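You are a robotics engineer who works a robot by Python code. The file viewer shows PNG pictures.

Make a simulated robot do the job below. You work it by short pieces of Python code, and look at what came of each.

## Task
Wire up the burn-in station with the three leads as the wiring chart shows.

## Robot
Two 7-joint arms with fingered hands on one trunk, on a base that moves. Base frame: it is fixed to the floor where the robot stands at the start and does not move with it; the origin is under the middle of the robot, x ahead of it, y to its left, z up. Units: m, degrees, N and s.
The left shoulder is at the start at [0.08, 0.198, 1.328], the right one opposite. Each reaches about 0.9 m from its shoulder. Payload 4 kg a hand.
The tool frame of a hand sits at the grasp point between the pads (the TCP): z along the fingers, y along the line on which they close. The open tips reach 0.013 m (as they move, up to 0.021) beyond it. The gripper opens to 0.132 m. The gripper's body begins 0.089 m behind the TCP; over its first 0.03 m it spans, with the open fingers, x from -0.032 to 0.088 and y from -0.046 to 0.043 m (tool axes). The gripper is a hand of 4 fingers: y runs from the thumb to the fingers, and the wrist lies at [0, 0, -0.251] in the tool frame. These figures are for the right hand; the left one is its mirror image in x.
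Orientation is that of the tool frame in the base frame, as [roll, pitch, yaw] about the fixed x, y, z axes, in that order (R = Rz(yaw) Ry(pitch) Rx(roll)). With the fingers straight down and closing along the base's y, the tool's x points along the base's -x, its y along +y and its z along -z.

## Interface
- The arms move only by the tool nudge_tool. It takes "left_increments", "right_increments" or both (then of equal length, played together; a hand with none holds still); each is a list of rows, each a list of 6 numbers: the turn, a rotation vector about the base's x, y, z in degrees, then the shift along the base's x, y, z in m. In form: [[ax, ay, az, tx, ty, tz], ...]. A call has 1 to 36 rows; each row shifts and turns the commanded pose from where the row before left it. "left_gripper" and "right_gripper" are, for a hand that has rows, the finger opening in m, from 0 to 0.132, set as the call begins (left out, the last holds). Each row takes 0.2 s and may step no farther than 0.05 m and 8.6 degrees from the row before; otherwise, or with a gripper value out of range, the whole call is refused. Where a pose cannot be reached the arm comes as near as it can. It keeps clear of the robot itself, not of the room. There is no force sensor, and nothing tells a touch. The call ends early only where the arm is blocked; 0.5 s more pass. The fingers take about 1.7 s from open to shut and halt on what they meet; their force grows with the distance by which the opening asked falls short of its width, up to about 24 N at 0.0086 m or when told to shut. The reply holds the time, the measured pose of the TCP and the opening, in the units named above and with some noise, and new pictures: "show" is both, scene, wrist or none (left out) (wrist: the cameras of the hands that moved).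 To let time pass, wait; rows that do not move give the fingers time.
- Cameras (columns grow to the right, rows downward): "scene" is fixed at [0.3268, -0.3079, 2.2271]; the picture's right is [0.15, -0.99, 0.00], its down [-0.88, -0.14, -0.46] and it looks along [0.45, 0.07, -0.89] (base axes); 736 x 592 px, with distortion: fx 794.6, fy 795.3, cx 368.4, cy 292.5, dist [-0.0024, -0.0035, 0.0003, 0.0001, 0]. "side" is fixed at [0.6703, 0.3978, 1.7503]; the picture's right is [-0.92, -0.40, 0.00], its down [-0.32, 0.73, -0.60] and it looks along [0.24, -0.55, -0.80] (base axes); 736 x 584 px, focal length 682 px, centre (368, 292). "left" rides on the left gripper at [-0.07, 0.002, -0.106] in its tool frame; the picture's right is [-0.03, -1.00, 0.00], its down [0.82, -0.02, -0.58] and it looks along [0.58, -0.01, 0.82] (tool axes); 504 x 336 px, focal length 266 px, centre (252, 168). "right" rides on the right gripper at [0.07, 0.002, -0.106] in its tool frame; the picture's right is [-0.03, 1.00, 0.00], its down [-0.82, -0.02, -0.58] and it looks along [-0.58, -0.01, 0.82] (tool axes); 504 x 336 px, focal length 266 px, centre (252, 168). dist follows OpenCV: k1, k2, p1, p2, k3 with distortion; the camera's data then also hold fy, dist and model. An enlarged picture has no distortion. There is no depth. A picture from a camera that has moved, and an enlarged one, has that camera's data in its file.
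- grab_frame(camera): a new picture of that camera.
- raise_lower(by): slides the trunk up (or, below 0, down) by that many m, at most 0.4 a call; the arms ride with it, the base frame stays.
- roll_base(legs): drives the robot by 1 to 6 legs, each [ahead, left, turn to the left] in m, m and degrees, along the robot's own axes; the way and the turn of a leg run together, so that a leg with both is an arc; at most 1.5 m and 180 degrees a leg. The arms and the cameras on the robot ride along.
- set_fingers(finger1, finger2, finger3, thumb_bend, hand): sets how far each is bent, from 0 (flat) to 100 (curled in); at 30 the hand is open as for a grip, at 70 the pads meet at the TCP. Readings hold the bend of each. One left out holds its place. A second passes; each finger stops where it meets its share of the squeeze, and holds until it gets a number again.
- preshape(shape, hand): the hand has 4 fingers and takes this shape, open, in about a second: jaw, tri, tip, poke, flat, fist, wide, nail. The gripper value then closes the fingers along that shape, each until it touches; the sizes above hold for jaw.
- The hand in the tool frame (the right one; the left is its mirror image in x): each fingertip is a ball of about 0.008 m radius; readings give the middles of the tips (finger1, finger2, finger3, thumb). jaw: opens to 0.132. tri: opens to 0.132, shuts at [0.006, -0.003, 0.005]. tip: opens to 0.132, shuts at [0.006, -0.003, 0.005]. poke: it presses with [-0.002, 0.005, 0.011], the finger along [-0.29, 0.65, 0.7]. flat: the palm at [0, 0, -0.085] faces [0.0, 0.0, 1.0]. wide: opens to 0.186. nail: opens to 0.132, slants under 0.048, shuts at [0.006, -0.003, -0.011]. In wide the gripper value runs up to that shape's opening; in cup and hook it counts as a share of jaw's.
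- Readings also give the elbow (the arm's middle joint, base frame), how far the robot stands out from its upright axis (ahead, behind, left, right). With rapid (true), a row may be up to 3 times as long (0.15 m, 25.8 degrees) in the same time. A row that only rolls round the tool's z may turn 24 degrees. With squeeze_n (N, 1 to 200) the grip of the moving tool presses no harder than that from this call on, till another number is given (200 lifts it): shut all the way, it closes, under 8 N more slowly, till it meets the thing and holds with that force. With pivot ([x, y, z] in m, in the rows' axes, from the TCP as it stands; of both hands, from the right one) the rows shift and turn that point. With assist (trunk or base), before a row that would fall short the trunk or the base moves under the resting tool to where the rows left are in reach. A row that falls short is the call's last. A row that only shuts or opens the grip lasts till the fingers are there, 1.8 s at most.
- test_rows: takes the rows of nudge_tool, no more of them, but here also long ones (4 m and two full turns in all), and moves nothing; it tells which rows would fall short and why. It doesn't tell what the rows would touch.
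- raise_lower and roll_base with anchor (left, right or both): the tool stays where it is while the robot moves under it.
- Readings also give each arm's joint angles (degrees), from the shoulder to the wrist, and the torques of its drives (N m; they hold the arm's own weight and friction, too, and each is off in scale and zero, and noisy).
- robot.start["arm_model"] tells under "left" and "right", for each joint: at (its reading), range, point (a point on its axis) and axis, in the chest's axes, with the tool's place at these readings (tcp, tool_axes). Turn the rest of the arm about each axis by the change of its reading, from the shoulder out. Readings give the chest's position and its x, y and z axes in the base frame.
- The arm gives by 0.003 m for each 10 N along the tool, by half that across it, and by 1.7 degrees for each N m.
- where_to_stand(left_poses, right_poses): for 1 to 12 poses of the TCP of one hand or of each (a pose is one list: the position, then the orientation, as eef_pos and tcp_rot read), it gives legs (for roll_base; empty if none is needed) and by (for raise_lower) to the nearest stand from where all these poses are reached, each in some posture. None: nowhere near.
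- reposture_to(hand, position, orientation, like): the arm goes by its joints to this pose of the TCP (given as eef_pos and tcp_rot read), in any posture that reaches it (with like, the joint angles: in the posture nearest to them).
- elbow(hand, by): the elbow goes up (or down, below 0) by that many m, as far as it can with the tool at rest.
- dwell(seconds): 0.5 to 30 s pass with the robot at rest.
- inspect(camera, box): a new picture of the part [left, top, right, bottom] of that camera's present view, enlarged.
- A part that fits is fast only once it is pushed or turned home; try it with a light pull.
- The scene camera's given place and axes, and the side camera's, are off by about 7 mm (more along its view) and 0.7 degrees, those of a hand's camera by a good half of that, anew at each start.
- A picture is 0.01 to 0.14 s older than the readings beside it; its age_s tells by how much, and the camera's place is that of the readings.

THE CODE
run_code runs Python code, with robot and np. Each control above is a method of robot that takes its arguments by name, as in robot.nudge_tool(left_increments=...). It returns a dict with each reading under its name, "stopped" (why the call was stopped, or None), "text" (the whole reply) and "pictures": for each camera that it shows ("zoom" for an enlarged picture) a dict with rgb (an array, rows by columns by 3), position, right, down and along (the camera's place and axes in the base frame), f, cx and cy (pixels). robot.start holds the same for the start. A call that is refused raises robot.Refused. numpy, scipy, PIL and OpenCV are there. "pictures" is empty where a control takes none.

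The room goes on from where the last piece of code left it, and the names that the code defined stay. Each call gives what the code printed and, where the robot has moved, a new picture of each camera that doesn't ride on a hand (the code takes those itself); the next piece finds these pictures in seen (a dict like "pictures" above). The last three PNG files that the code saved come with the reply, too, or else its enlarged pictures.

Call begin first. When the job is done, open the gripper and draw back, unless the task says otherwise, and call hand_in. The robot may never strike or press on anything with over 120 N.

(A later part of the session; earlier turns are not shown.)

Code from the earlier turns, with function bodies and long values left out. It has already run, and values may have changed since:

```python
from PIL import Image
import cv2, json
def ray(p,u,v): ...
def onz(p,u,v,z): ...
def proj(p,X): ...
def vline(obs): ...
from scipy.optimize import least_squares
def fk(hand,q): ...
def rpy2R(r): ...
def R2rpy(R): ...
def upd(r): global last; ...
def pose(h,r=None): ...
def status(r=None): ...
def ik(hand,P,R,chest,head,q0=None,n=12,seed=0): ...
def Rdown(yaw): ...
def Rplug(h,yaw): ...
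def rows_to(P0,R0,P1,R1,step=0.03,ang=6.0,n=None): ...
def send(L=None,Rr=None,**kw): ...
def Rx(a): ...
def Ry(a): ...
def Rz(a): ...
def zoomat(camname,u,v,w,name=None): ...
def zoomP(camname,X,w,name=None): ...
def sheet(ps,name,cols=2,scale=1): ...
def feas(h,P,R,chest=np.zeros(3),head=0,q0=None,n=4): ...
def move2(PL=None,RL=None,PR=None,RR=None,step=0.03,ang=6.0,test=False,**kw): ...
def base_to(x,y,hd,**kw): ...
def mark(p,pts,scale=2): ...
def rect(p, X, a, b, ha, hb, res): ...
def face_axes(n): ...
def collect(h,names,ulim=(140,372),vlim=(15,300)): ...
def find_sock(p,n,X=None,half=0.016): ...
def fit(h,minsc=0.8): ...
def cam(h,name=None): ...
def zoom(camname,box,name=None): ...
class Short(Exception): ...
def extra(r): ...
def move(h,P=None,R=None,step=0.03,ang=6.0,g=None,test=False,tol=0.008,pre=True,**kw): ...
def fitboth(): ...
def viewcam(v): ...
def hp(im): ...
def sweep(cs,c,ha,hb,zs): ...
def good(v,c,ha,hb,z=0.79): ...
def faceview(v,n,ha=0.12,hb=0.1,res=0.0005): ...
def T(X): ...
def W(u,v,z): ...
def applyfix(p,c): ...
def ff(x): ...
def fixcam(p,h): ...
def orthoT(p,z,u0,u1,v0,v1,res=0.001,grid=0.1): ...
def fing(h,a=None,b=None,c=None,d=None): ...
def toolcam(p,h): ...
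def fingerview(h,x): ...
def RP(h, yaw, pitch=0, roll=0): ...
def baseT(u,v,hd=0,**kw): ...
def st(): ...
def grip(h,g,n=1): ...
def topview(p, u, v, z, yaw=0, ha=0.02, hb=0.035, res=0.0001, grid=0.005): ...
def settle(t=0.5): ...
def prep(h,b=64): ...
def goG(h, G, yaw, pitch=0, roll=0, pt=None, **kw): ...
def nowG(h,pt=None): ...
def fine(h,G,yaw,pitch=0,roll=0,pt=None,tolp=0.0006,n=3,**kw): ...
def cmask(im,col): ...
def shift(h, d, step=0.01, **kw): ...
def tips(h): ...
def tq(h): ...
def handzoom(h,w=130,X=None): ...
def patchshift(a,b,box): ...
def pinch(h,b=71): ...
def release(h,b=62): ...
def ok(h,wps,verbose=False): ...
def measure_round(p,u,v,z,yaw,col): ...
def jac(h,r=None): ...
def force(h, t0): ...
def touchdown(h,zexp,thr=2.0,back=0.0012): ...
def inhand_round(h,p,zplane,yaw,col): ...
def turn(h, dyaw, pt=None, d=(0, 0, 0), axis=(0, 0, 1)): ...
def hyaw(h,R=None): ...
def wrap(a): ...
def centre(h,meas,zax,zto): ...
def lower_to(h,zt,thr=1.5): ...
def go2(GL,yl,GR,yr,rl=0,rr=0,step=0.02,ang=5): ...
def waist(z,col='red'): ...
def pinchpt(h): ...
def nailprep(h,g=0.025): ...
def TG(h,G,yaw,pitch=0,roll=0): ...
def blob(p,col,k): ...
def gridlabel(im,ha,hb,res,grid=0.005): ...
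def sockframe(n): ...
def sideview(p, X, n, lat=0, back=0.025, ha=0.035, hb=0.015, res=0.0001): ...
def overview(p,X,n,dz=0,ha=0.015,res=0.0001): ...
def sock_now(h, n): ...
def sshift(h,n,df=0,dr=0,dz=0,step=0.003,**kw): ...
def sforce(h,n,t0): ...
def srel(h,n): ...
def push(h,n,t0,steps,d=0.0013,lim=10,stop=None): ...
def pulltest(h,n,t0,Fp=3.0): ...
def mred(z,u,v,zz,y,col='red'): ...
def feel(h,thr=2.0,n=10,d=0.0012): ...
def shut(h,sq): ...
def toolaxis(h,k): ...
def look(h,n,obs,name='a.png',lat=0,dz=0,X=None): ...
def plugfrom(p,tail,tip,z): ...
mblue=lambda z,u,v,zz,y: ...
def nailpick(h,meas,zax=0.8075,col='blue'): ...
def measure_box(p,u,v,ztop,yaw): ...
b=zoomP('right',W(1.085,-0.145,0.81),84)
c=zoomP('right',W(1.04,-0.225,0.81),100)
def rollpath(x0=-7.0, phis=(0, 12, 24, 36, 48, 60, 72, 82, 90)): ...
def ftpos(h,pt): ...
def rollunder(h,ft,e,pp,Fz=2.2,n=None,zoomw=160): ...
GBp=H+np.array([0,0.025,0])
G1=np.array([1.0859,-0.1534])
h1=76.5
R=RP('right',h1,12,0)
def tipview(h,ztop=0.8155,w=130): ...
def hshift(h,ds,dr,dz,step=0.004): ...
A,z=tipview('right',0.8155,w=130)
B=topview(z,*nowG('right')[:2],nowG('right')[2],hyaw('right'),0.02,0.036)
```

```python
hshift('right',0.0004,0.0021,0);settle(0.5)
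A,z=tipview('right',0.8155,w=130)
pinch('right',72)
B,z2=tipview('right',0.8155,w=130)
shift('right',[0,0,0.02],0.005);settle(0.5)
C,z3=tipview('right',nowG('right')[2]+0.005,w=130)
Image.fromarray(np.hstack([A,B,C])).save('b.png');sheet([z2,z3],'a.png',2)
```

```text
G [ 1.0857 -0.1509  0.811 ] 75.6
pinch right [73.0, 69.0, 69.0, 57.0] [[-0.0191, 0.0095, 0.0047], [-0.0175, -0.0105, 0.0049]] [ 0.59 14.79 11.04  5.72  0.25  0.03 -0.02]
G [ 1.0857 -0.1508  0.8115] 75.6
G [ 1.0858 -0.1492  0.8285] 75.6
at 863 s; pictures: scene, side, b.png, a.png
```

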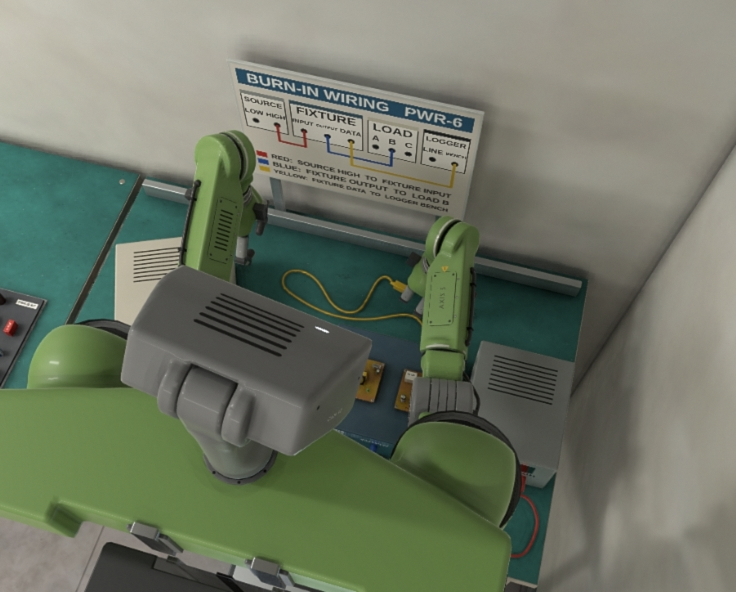

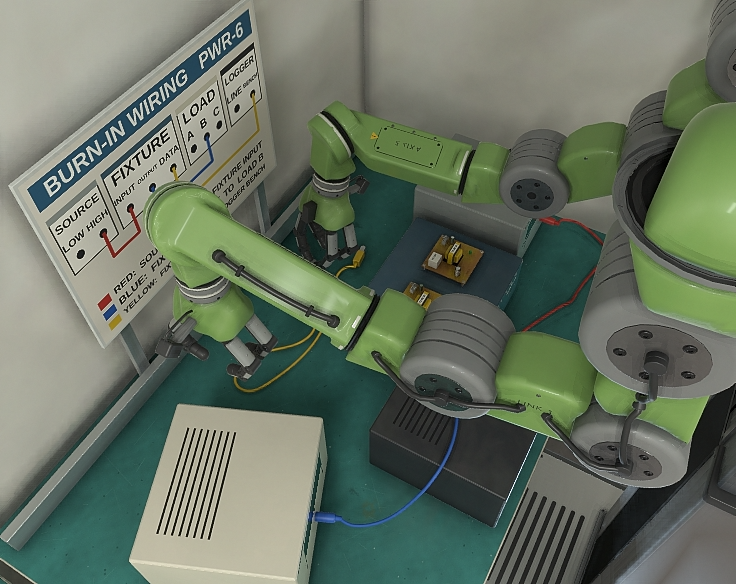

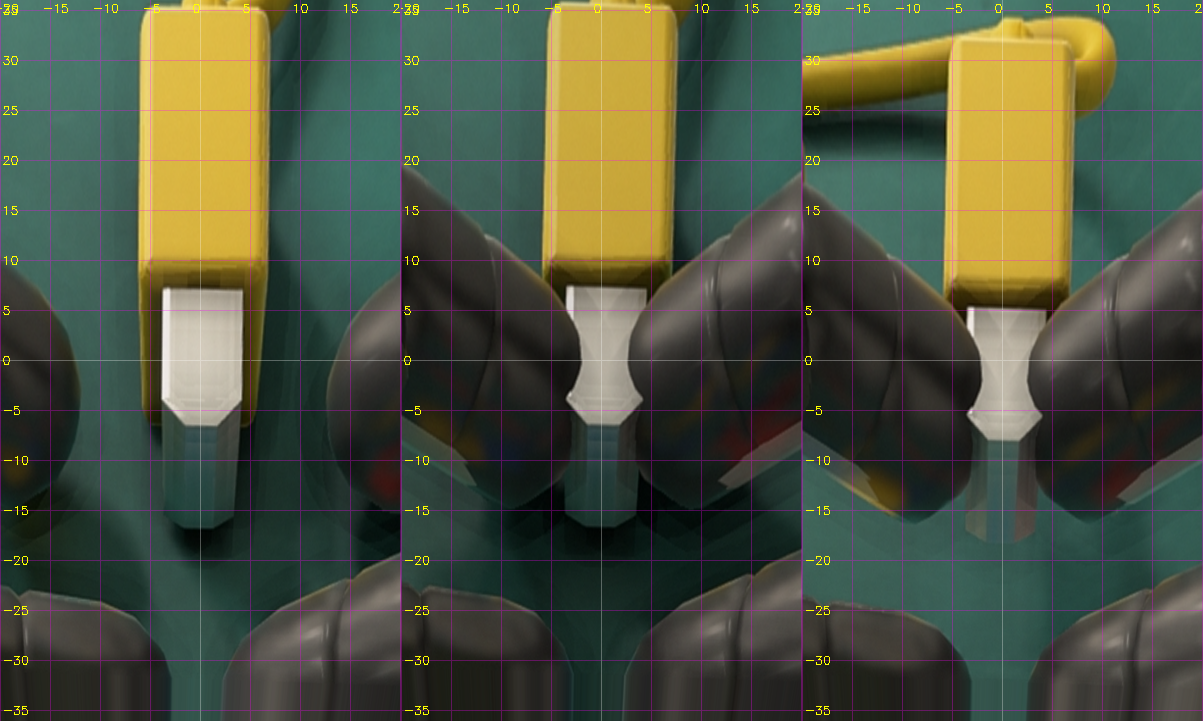

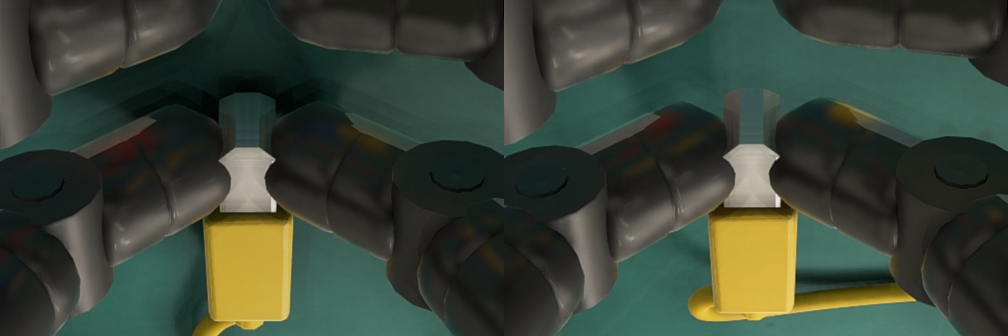

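```python
shift('right',[-0.01,0,0.05],0.015)
upd(robot.raise_lower(by=0.073))
goG('right',[1.04,-0.12,1.02],88,12,-20,step=0.03,ang=7)
goG('right',[1.02,-0.10,1.05],90,12,-55,step=0.03,ang=7)
goG('right',[1.02,-0.08,1.05],90,12,-90,step=0.03,ang=7)
a=handzoom('right',140)
goG('left',[1.02,-0.04,1.095],-90,step=0.03);settle(0.5);st()
Hn=nowG('right');print(Hn,tips('right'))
zl=zoomP('left',W(*(Hn+[0,0.02,0])),140);zr=zoomP('right',W(*(Hn+[0,0.015,0])),140)
sheet([a,zr,zl,cam('left'),cam('right')],'a.png',3)
```

```text
left T [ 1.0184 -0.0222  1.0833] yaw -90.0 pitch -0.1 roll -0.1 bend [65.0, 65.0, 65.0, 50.0] q [-15, -3, 81, 34, 120, 147, -44] elb [0.73 0.05 1.25]
right T [ 1.0216 -0.1006  1.0494] yaw -123.1 pitch -135.0 roll -89.9 bend [73.0, 69.0, 69.0, 57.0] q [-36, -18, 4, 104, 82, 28, 84] elb [ 0.53 -0.33  1.09]
base T [ 0.493  -0.1026] -0.1 chest z 1.4177 t 872.3
[ 1.0228 -0.0819  1.0494] [[-0.0191, 0.0095, 0.0047], [-0.0175, -0.0105, 0.0049]]
at 872 s; pictures: scene, side, a.png
```

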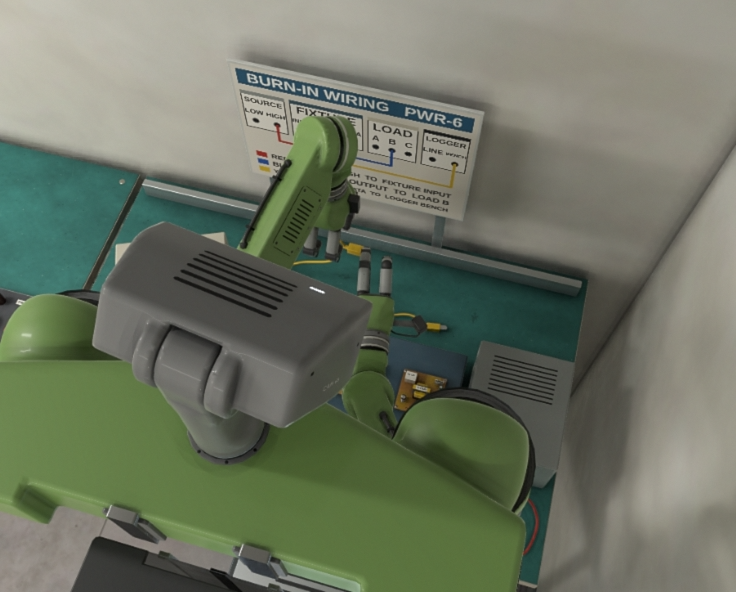

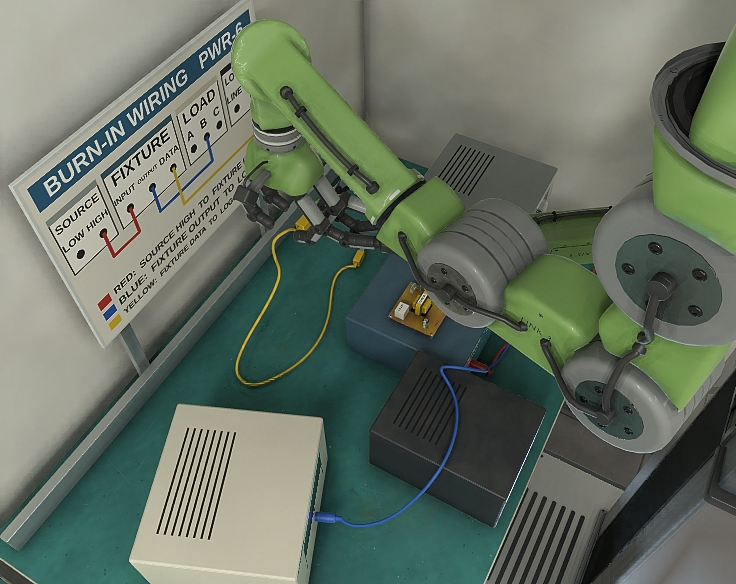

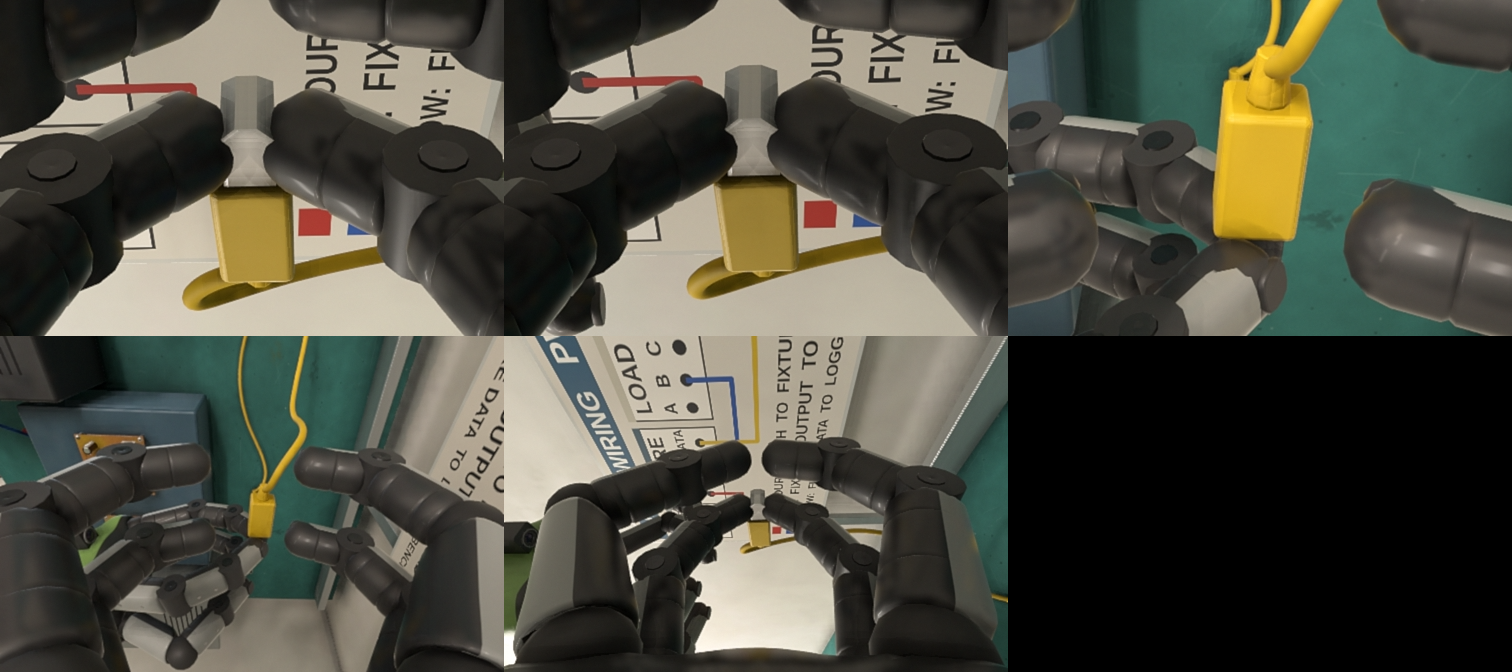

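```python
from scipy.ndimage import map_coordinates, distance_transform_edt
from scipy.spatial import ConvexHull
BL,BW,BH,BR=0.027,0.017,0.013,0.0013
_s=np.random.default_rng(0).normal(size=(400,3));_s/=np.linalg.norm(_s,axis=1)[:,None]
BOX=np.sign(_s)*(np.array([BL,BW,BH])/2-BR)+_s*BR-[BL/2,0,0]   # origin: middle of the shoulder; x to the tip, y left, z up
def projN(p,X):
    d=X-np.array(p['position']);z=d@np.array(p['along'])
    return np.c_[p['cx']+p['f']*(d@np.array(p['right']))/z,p['cy']+p['f']*(d@np.array(p['down']))/z]
def plugR(yaw,pit,rol): return Rz(yaw-6.2)@Ry(-pit)@Rx(rol)   # pit>0 nose up; rol>0 top leans to plug's right
def ymask(im):
    im=im.astype(float);r,g,b=im[...,0],im[...,1],im[...,2]
    return (r>1.9*b+8)&(g>1.5*b+5)&(r>g*0.95)&(g>0.6*r)&(r>45)
def sdf(p):
    m=ymask(p['rgb']);return distance_transform_edt(~m)-distance_transform_edt(m)+np.where(m,0.5,-0.5)
def outline(p,x,n=120):
    uv=projN(p,W(*x[:3])+BOX@plugR(*x[3:6]).T);h=uv[ConvexHull(uv).vertices];c=uv.mean(0)
    a=np.arctan2(*(h-c).T[::-1]);o=np.argsort(a);h=h[o];a=a[o]
    th=np.linspace(-np.pi,np.pi,n,endpoint=False);i=np.searchsorted(a,th)%len(h);A=h[i-1]-c;B=h[i]-c
    d=np.c_[np.cos(th),np.sin(th)];E=B-A;t=(A[:,0]*E[:,1]-A[:,1]*E[:,0])/(d[:,0]*E[:,1]-d[:,1]*E[:,0]);return c+d*t[:,None]
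def fitplug(ps,x0,prior=(0.004,0.004,0.004,10,10,6),offs=True):
    S=[sdf(p) for p in ps];x0=np.array(x0,float);sc=np.array([1e-3]*3+[1]*3)
    def res(y):
        x=x0+y[:6]*sc;r=[]
        for k,(p,s) in enumerate(zip(ps,S)):
            uv=outline(p,x)+(y[6+2*(k-1):8+2*(k-1)] if k>0 else 0);r.append(map_coordinates(s,uv.T[::-1],order=1,mode='nearest'))
        return np.r_[np.concatenate(r),y[:6]*sc/np.array(prior),y[6:]/(4.0 if offs else 0.01)]
    y=np.zeros(6+2*(len(ps)-1))
    for fs in(8,3,1.2):y=least_squares(res,y,loss='cauchy',f_scale=fs,diff_step=None,x_scale=1.0,jac=lambda y:np.array([(res(y+0.05*e)-res(y-0.05*e))/0.1 for e in np.eye(len(y))]).T,max_nfev=40).x
    x=x0+y[:6]*sc;ims=[]
    for k,p in enumerate(ps):ims.append(wire(p,x,y[6+2*(k-1):8+2*(k-1)] if k>0 else 0))
    print('plug',x[:3].round(4),'yaw pitch roll',x[3:].round(1),'offs',y[6:].round(1));return x,ims
def wire(p,x,off=0):
    im=np.ascontiguousarray(p['rgb']).copy();R=plugR(*x[3:6]);O=W(*x[:3])
    for q in outline(p,x)+off:cv2.circle(im,(int(round(q[0])),int(round(q[1]))),1,(255,0,255),-1)
    for (x0_,x1_,w,hh,col) in[(-BL+.0004,-.0004,BW/2-.0004,BH/2-.0004,(0,80,255)),(0,0.0105,0.006,0.004,(255,0,0))]:
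        C=np.array([[a,b,c] for a in(x0_,x1_) for b in(-w,w) for c in(-hh,hh)]);uv=projN(p,O+C@R.T)+off
        for i in range(8):
            for j in range(i):
                if bin(i^j).count('1')==1:cv2.line(im,tuple(np.round(uv[i]).astype(int)),tuple(np.round(uv[j]).astype(int)),col,1)
    return dict(rgb=im)
x,ims=fitplug([zl,zr],[Hn[0]+0.001,Hn[1]+0.007,Hn[2],-93,0,0])
sheet(ims,'a.png',2)
```

```text
plug [ 1.0214 -0.0738  1.0499] yaw pitch roll [-92.6   1.8   1.4] offs [-1.1  6.2]
at 872 s; pictures: a.png
```

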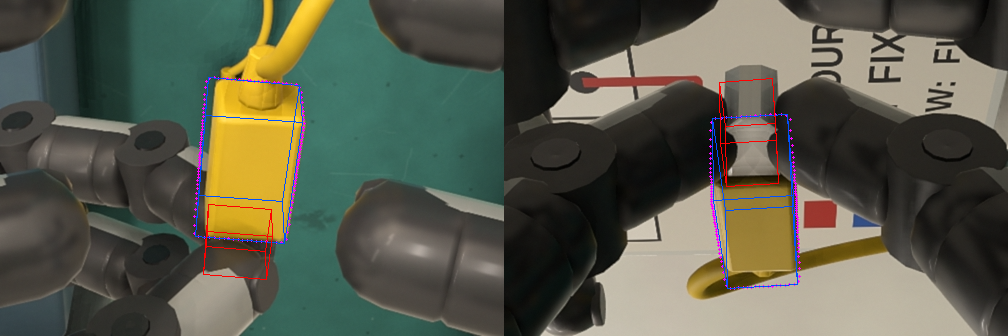

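```python
def mkbox(L,Wd,Hh,r=0.0013): return np.sign(_s)*(np.array([L,Wd,Hh])/2-r)+_s*r-[L/2,0,0]
def sdf2(p):
    m=ymask(p['rgb']);return m
Image.fromarray(np.hstack([ymask(p['rgb']).astype(np.uint8)*255 for p in (zl,zr,z)])).save('b.png')
def fitdims(p,u,v,yaw):
    global BOX
    S=sdf(p)
    def res(y):
        global BOX
        BOX=mkbox(y[3]/1e3,y[4]/1e3,y[5]/1e3);uv=outline(p,[u+y[0]/1e3,v+y[1]/1e3,0.801+y[4]/2e3,yaw+y[2],0,90])
        return map_coordinates(S,uv.T[::-1],order=1,mode='nearest')
    y=np.array([0,0,0,27,16.5,12.6])
    for fs in(6,2,1):y=least_squares(res,y,loss='cauchy',f_scale=fs,jac=lambda y:np.array([(res(y+0.05*e)-res(y-0.05*e))/0.1 for e in np.eye(len(y))]).T).x
    res(y);print(y.round(2));return wire(p,[u+y[0]/1e3,v+y[1]/1e3,0.801+y[4]/2e3,yaw+y[2],0,90])
o=[fitdims(z,1.0877,-0.1437,-104.5),fitdims(b,1.0877,-0.1465,-103.5),fitdims(c,1.0323,-0.229,-82)]
sheet(o,'a.png',3)
```

```text
[ 1.04  3.29 -0.47 29.28 12.87 13.1 ]
[ 0.45  5.1  -0.97 29.45 13.17 12.47]
[-0.63  4.23  0.58 26.58 12.27 13.14]
at 872 s; pictures: b.png, a.png
```

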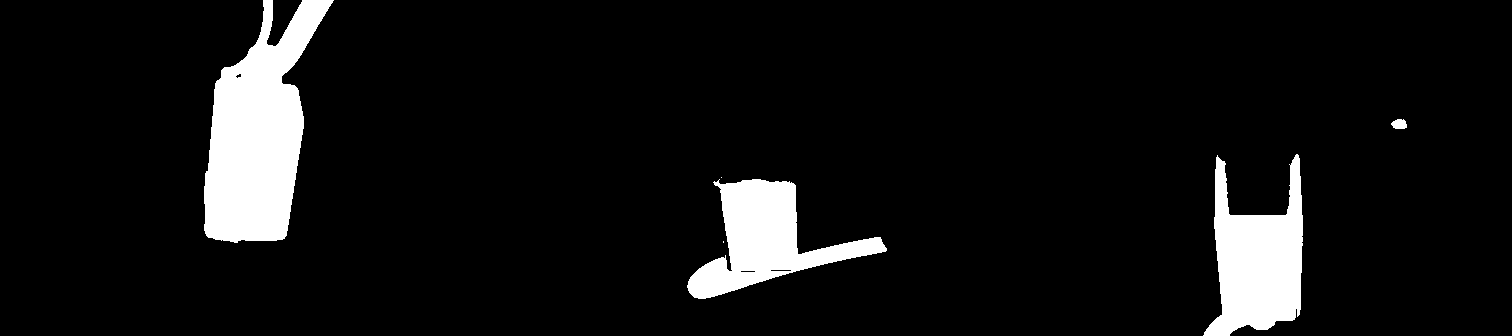

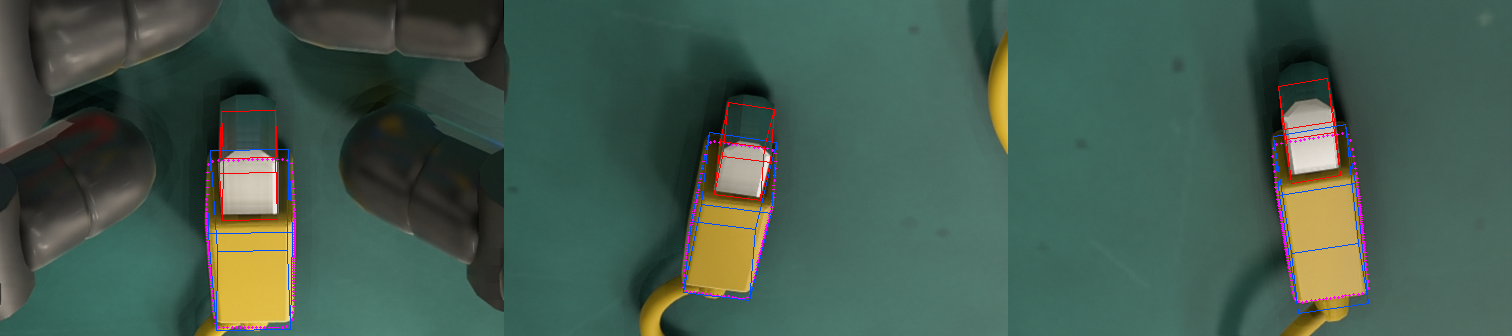

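```python
fw=W(np.cos(np.radians(75.6)),np.sin(np.radians(75.6)),0)
Pb=onz(z,250,155,0.8014);print(T(Pb))
def onpl(p,uv,X,n):
    o,d=ray(p,*uv);return o+d*((X-o)@n)/(d@n)
for y in (213,222,228):print(y,T(onpl(z,(250,y),Pb-fw*0.0003,fw)).round(4))
for zz in (0.816,0.817,0.818):
    a_=onz(z,207,226,zz-0.001);b_=onz(z,295,226,zz-0.001);r_=onz(z,252,321,zz-0.0004);print(zz,np.linalg.norm(a_-b_).round(4),((r_-Pb)@fw).round(4))
big=np.hstack([cv2.resize(z['rgb'][60:336,150:350],None,fx=3,fy=3,interpolation=cv2.INTER_CUBIC),cv2.resize(zl['rgb'][20:296,160:360],None,fx=3,fy=3,interpolation=cv2.INTER_CUBIC)])
Image.fromarray(big).save('a.png')
```

```text
[ 1.0885 -0.141   0.8014]
213 [ 1.0884 -0.1413  0.813 ]
222 [ 1.0885 -0.1413  0.8147]
228 [ 1.0885 -0.1413  0.8158]
0.816 0.0127 0.0244
0.817 0.0126 0.0229
0.818 0.0125 0.0213
at 872 s; pictures: a.png
```

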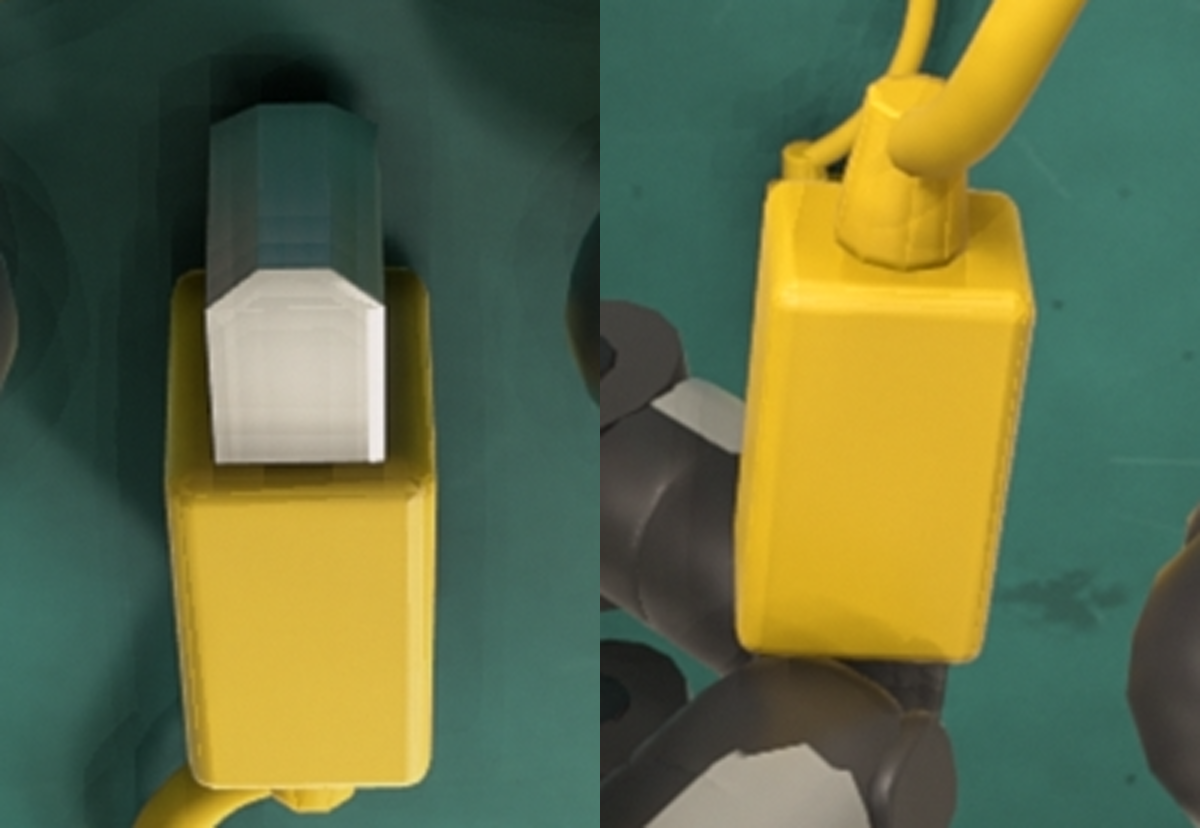

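```python
BL,BW,BH=0.026,0.015,0.0127;BOX=mkbox(BL,BW,BH)
x,ims=fitplug([zl],[Hn[0]+0.001,Hn[1]+0.007,Hn[2],-93,0,0],prior=(0.004,0.004,0.0005,10,3,3))
x2,ims2=fitplug([zl,zr],x)
sheet(ims+ims2,'a.png',3)
```

```text
plug [ 1.022  -0.0718  1.0527] yaw pitch roll [-93.2   6.5   0.5] offs []
plug [ 1.0218 -0.0694  1.055 ] yaw pitch roll [-92.9   0.8   2.2] offs [32.3 -0.9]
at 872 s; pictures: a.png
```

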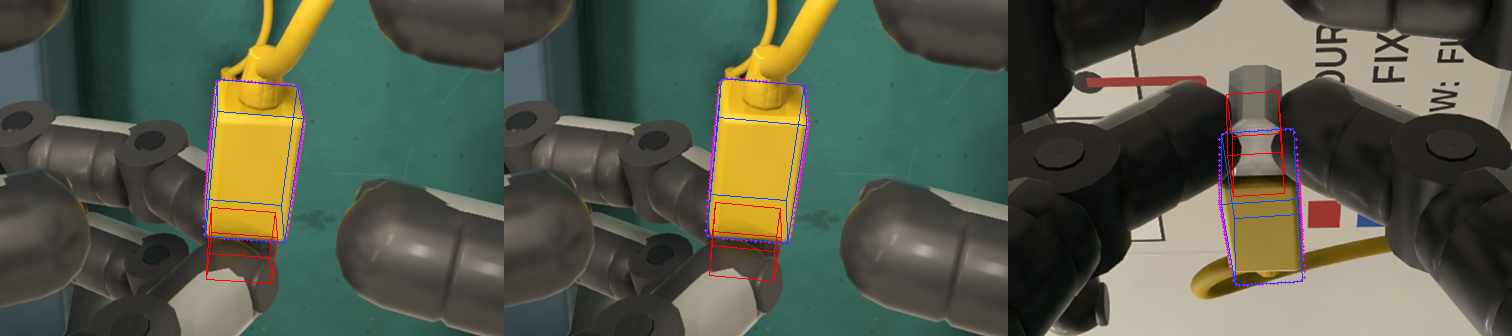

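```python
GT=np.array([1.0229,-0.056,1.0492])
goG('left',GT+[0,0.004,0.018],-93,step=0.008)
goG('left',GT+[0,0.001,0.0],-93,step=0.004);settle(0.5)
def hoview(B='left',A='right'):
    G=nowG(B);zl=zoomP(B,W(*G),150);G=T(zl['P']+zl['R']@pinchpt(B));zr=zoomP(A,W(*G),150)
    print('GB',G.round(4),'GA',nowG(A))
    V=topview(zl,G[0],G[1],G[2],hyaw(B),0.022,0.0168);return zl,zr,V
zl,zr,V=hoview()
Image.fromarray(np.hstack([zl['rgb'],zr['rgb'],V[:336]])).save('a.png')
```

```text
GB [ 1.0201 -0.0539  1.0498] GA [ 1.022  -0.0811  1.0498]
at 876 s; pictures: scene, side, a.png
```

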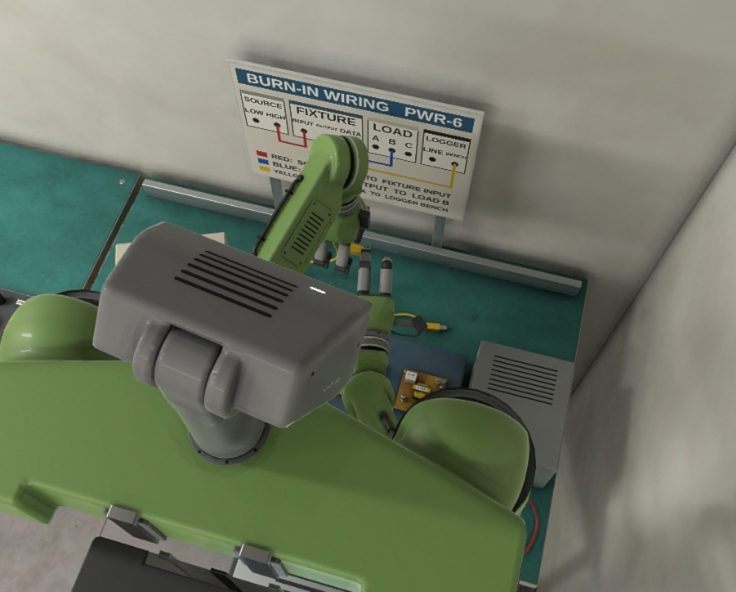

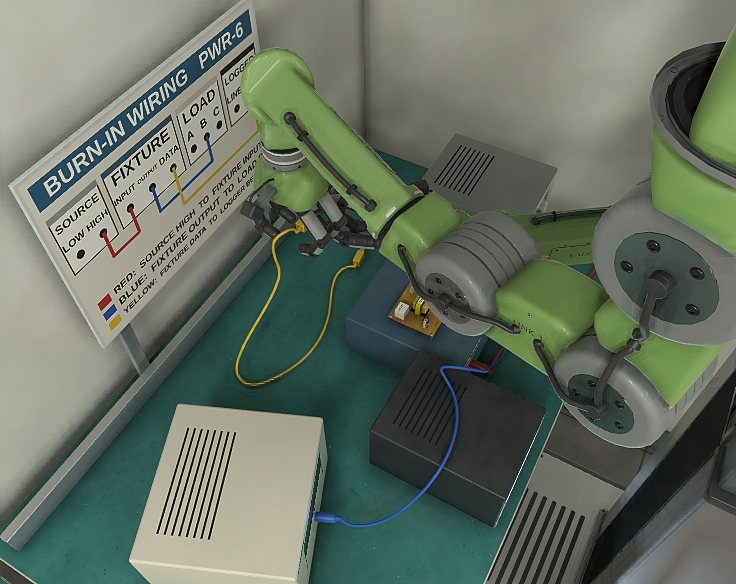

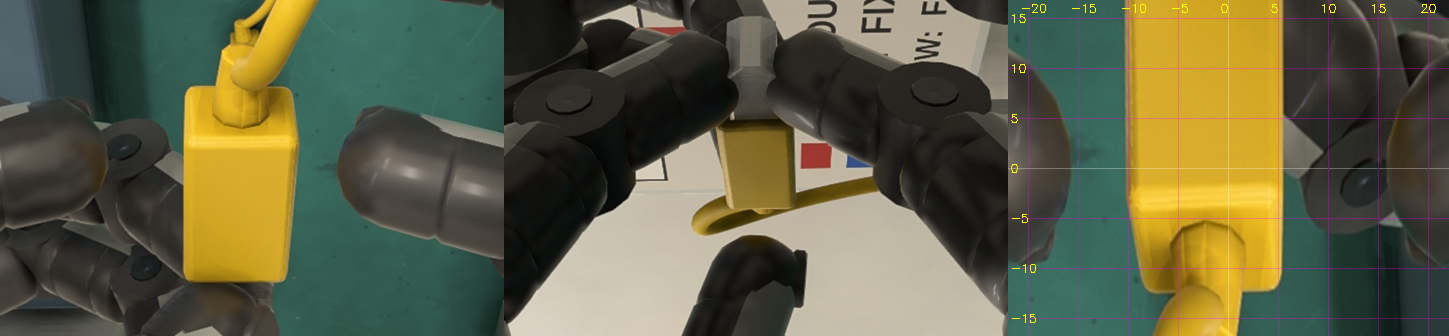

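```python
hshift('left',0.0012,-0.0022,-0.0013);settle(0.5)
zl,zr,V=hoview()
Image.fromarray(np.hstack([zl['rgb'],zr['rgb'],V[:336]])).save('a.png')
```

```text
GB [ 1.0239 -0.0558  1.0497] GA [ 1.0219 -0.081   1.0499]
at 877 s; pictures: scene, side, a.png
```

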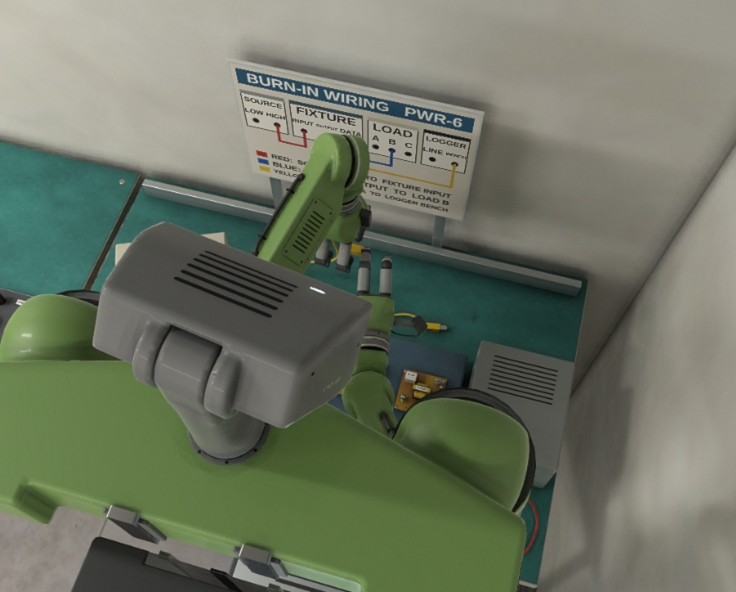

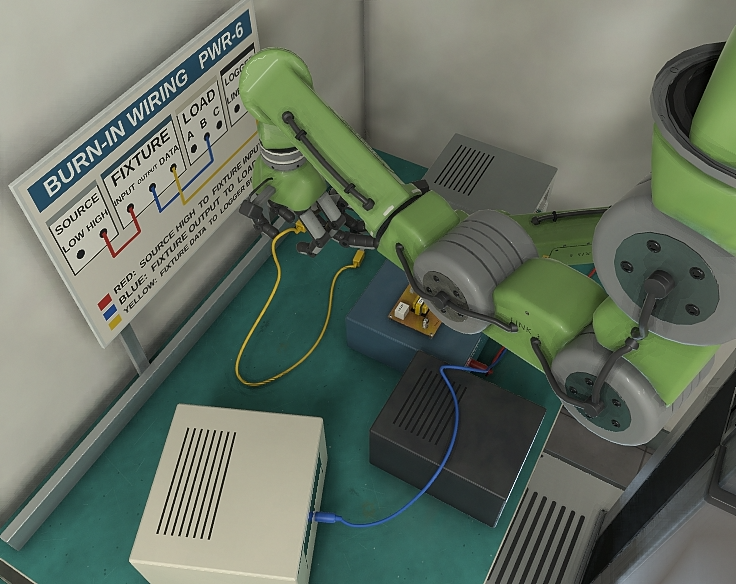

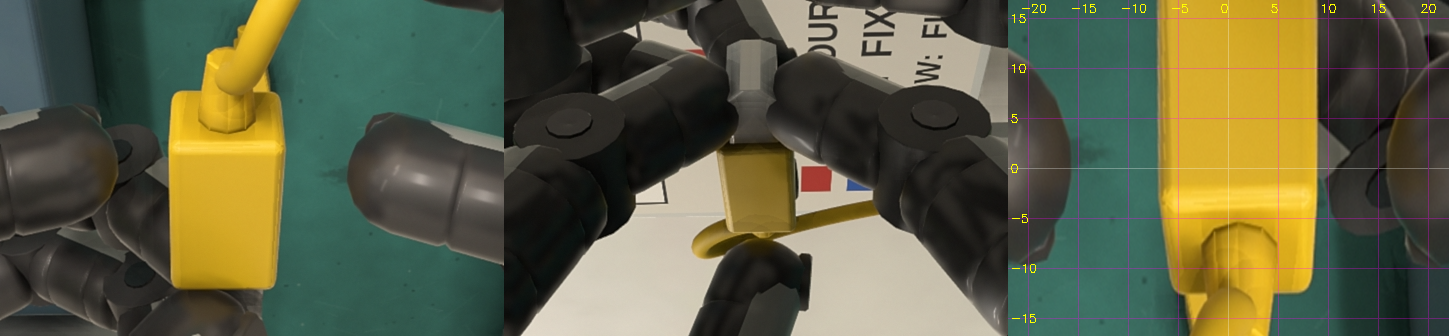

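```python
hshift('left',0.0008,0.0007,-0.0002);settle(0.5)
zl0,zr0,V=hoview()
shut('left',14)
zl,zr,V2=hoview()
Image.fromarray(np.vstack([np.hstack([zl0['rgb'],zr0['rgb'],V[:336]]),np.hstack([zl['rgb'],zr['rgb'],V2[:336]])])).save('a.png')
```

```text
GB [ 1.0233 -0.0561  1.0509] GA [ 1.022  -0.0811  1.0498]
shut [[-0.018, 0.0031, -0.0122], [0.0174, 0.0125, -0.0118], [0.0173, -0.0128, -0.0125], [-0.0183, -0.0067, -0.0122]]
GB [ 1.0234 -0.0561  1.0506] GA [ 1.0221 -0.0811  1.05  ]
at 881 s; pictures: scene, side, a.png
```

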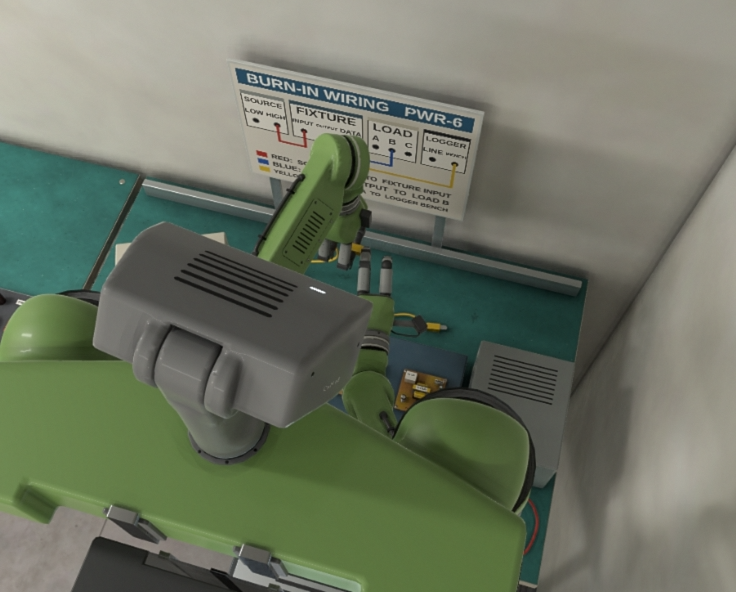

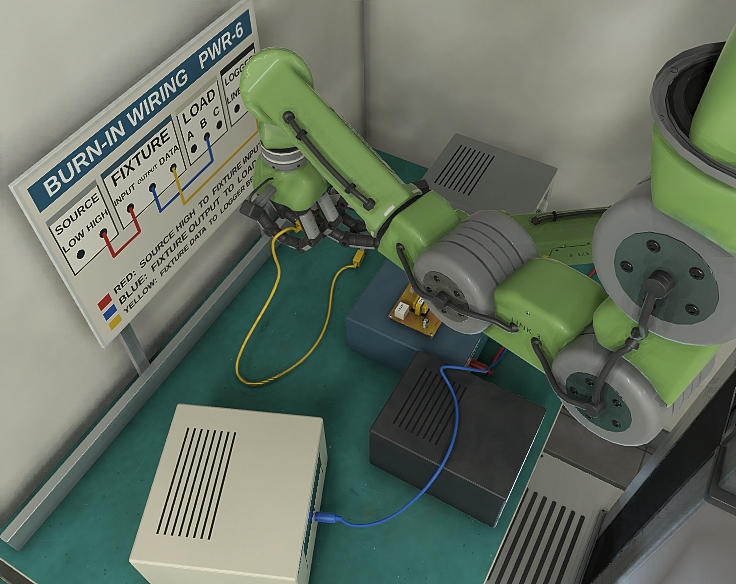

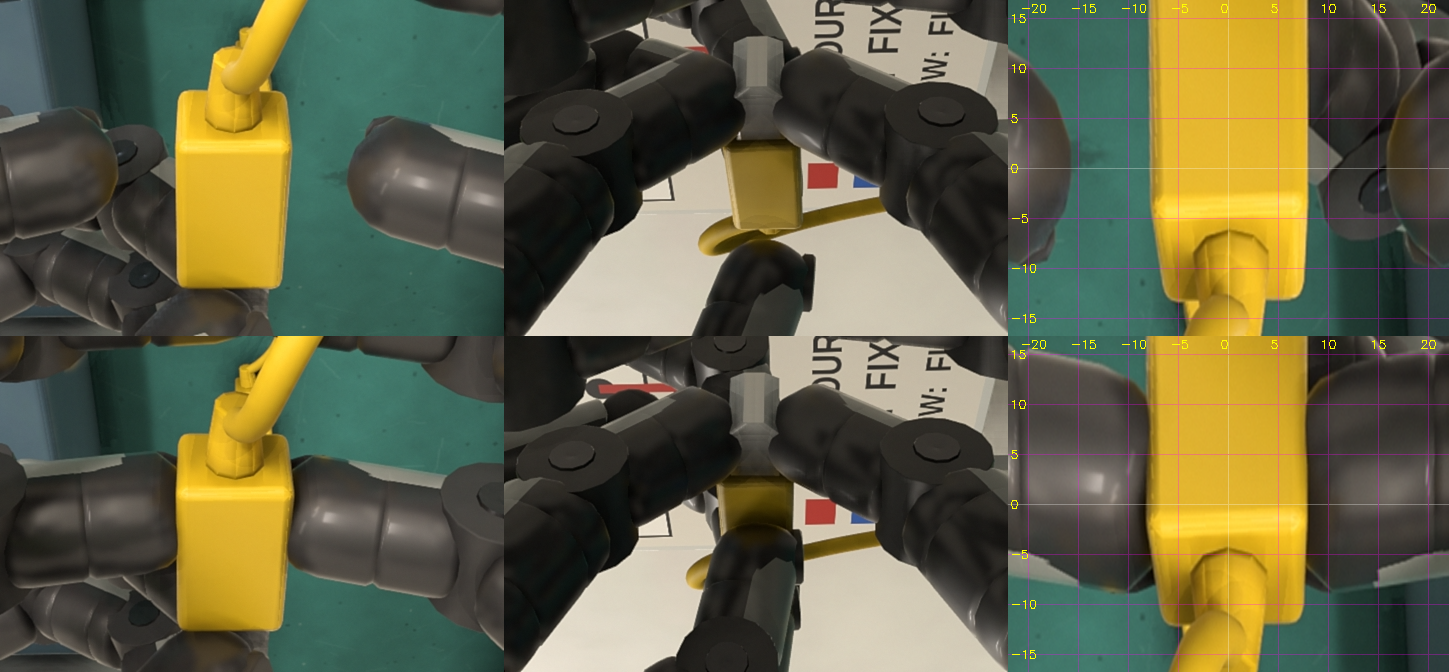

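```python
release('right',61)
shift('right',[-0.003,-0.03,0],0.008);shut('left',18)
G=nowG('left');zl=zoomP('left',W(*(G+[0,-0.008,0])),150);zr=zoomP('right',W(*(G+[0,-0.015,0])),110)
shift('right',[0.0,-0.04,0],0.015)
goG('right',G+[-0.0,-0.075,0.0],90,50,-90,step=0.015,ang=7);settle(0.5)
zr2=zoomP('right',W(*(G+[0,-0.02,0])),90)
sheet([zl,zr,zr2],'a.png',3);st()
```

```text
release right [73.0, 61.0, 61.0, 57.0] [[-0.0186, 0.0223, 0.0055], [-0.0179, -0.0234, 0.0055]]
shut [[-0.018, 0.0031, -0.0122], [0.0182, 0.0125, -0.013], [0.0173, -0.0128, -0.0125], [-0.0183, -0.0067, -0.0122]]
Traceback (most recent call last):
  File "code149", line 5, in <module>
    goG('right',G+[-0.0,-0.075,0.0],90,50,-90,step=0.015,ang=7);settle(0.5)
    ~~~^^^^^^^^^^^^^^^^^^^^^^^^^^^^^^^^^^^^^^^^^^^^^^^^^^^^^^^^
  File "code31", line 12, in goG
    return move(h,W(*G)-R@pt,R,**kw)
  File "code22", line 16, in move
    if e>tol or ea>2.5 or r.get('stopped'): raise Short(str((h,P2-P,round(ea,1),extra(r))))
                                            ^^^^^^^^^^^^^^^^^^^^^^^^^^^^^^^^^^^^^^^^^^^^^^^
Short: ('right', array([-0.0194, -0.017 , -0.0005]), np.float64(34.1), ["right hand out of reach, approached as far as the arm can: row 2 (row 2: the arm can't take that pose from this posture; short by 0.005 m and 6.0 degrees)", "right joints allow a turn about the tool's z of: [60.0, -350.0]"])
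at 888 s; pictures: scene, side, 1752_zoom.png, 1754_zoom.png
```

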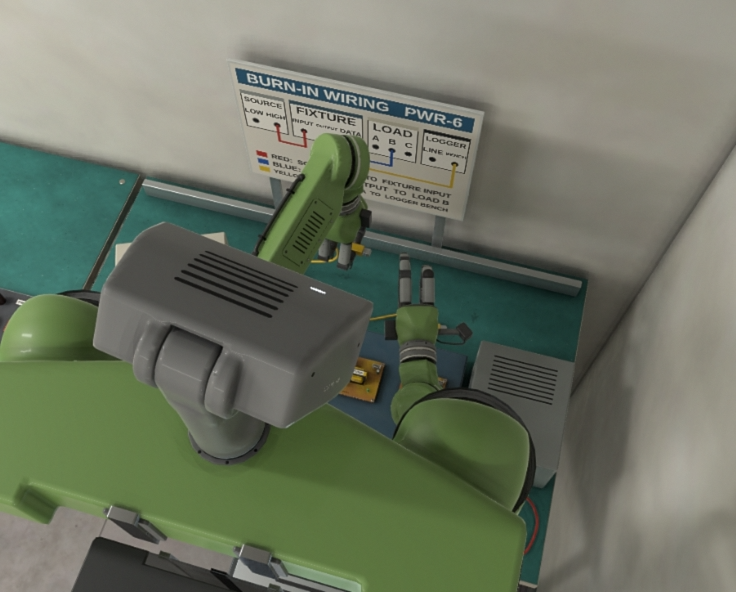

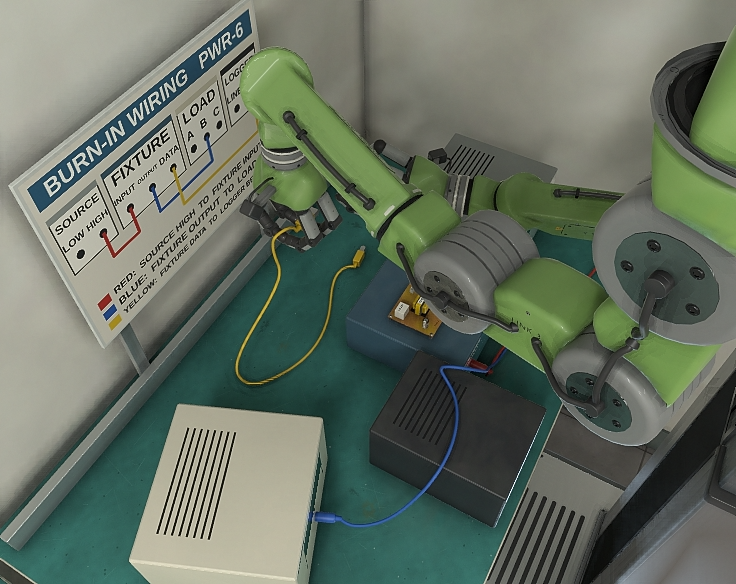

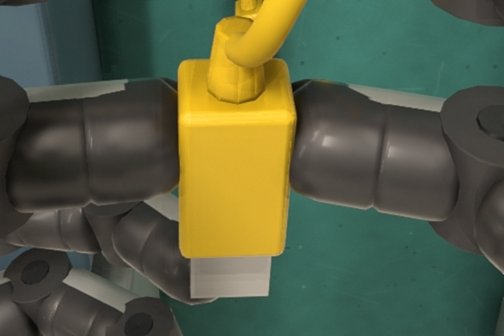

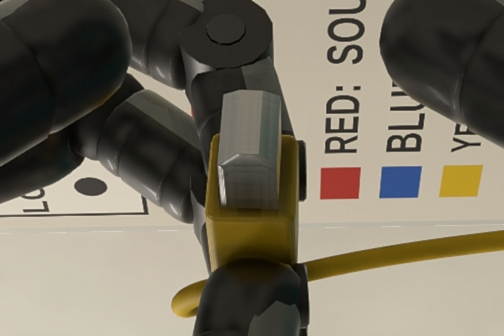

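```python
st()
goG('right',[1.02,-0.19,1.05],90,12,-55,step=0.03,ang=7)
goG('right',[1.03,-0.22,1.0],95,12,-15,step=0.03,ang=7)
shift('left',[0,0.05,0],0.02)
goG('right',[1.04,-0.24,0.90],98,12,0,step=0.03,ang=7);settle(0.5);st()
z=zoomP('right',W(1.03,-0.215,0.81),150)
A=topview(z,1.03,-0.215,0.8135,90,0.035,0.04)
Image.fromarray(A).save('b.png');sheet([cam('right'),z],'a.png',2)
```

```text
left T [ 1.0267 -0.0392  1.039 ] yaw -93.1 pitch 0.2 roll 0.1 bend [77.0, 73.0, 73.0, 87.0] q [-17, 0, 70, 38, 127, 139, -40] elb [0.74 0.05 1.23]
right T [ 1.019  -0.1665  1.0495] yaw 124.3 pitch -18.4 roll -89.7 bend [73.0, 61.0, 61.0, 57.0] q [-17, -18, -7, 115, 68, 1, 111] elb [ 0.48 -0.32  1.09]
base T [ 0.493  -0.1026] -0.1 chest z 1.4177 t 887.8
Traceback (most recent call last):
  File "code150", line 2, in <module>
    goG('right',[1.02,-0.19,1.05],90,12,-55,step=0.03,ang=7)
    ~~~^^^^^^^^^^^^^^^^^^^^^^^^^^^^^^^^^^^^^^^^^^^^^^^^^^^^^
  File "code31", line 12, in goG
    return move(h,W(*G)-R@pt,R,**kw)
  File "code22", line 11, in move
    if 'fall short' in t['text']: raise Short(t['text'])
                                  ^^^^^^^^^^^^^^^^^^^^^^
Short: right hand would fall short: row 3, 4, 5 (row 3: joint 2, 7 at its end (1 is at the shoulder); short by 0.003 m and 4.0 degrees; another posture of the arm reaches the last pose; with assist the robot looks for a place from which the rows are in reach)
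right fingertips at the last pose, as now bent (base frame): [[0.977, -0.337, 1.046], [0.981, -0.299, 1.032], [1.006, -0.301, 1.069], [0.988, -0.338, 1.063]]
at 888 s; pictures: scene, side
```

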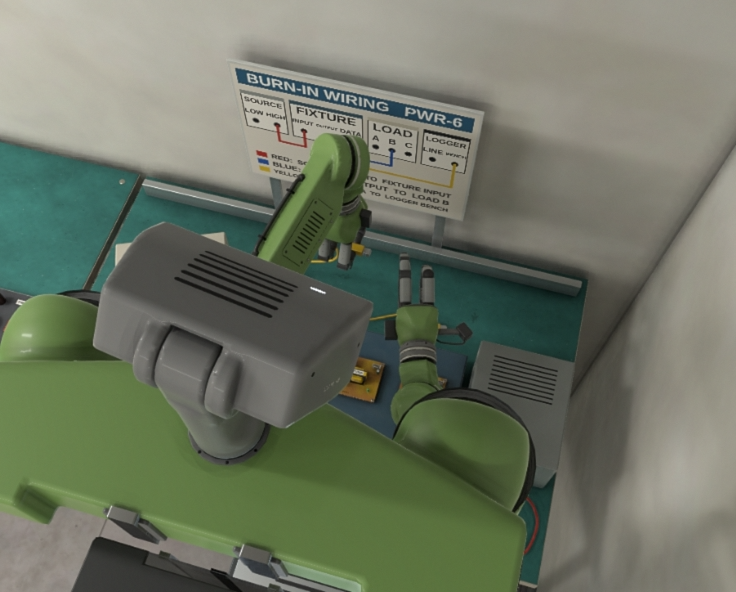

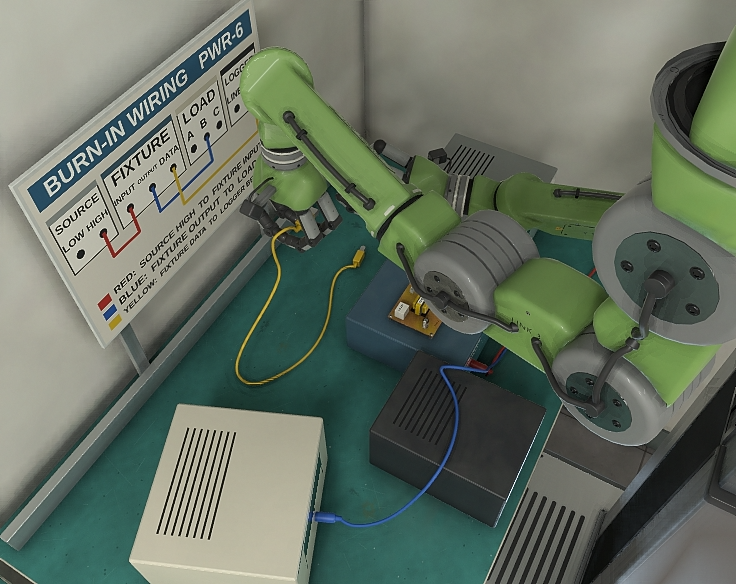

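```python
shift('left',[0,0.07,0],0.02)
def wp(h,G,yaw,pit=0,rol=0):
    R=RP(h,yaw,pit,rol);return (W(*G)-R@pinchpt(h),R)
print(ok('right',[wp('right',[1.02,-0.14,1.05],90,0,-90),wp('right',[1.02,-0.11,1.05],90,8,-90),wp('right',[1.02,-0.11,1.05],90,12,-55),wp('right',[1.03,-0.2,1.0],95,12,-15)],True))
```

```text
every row is in reach
at 889 s; pictures: scene, side
```

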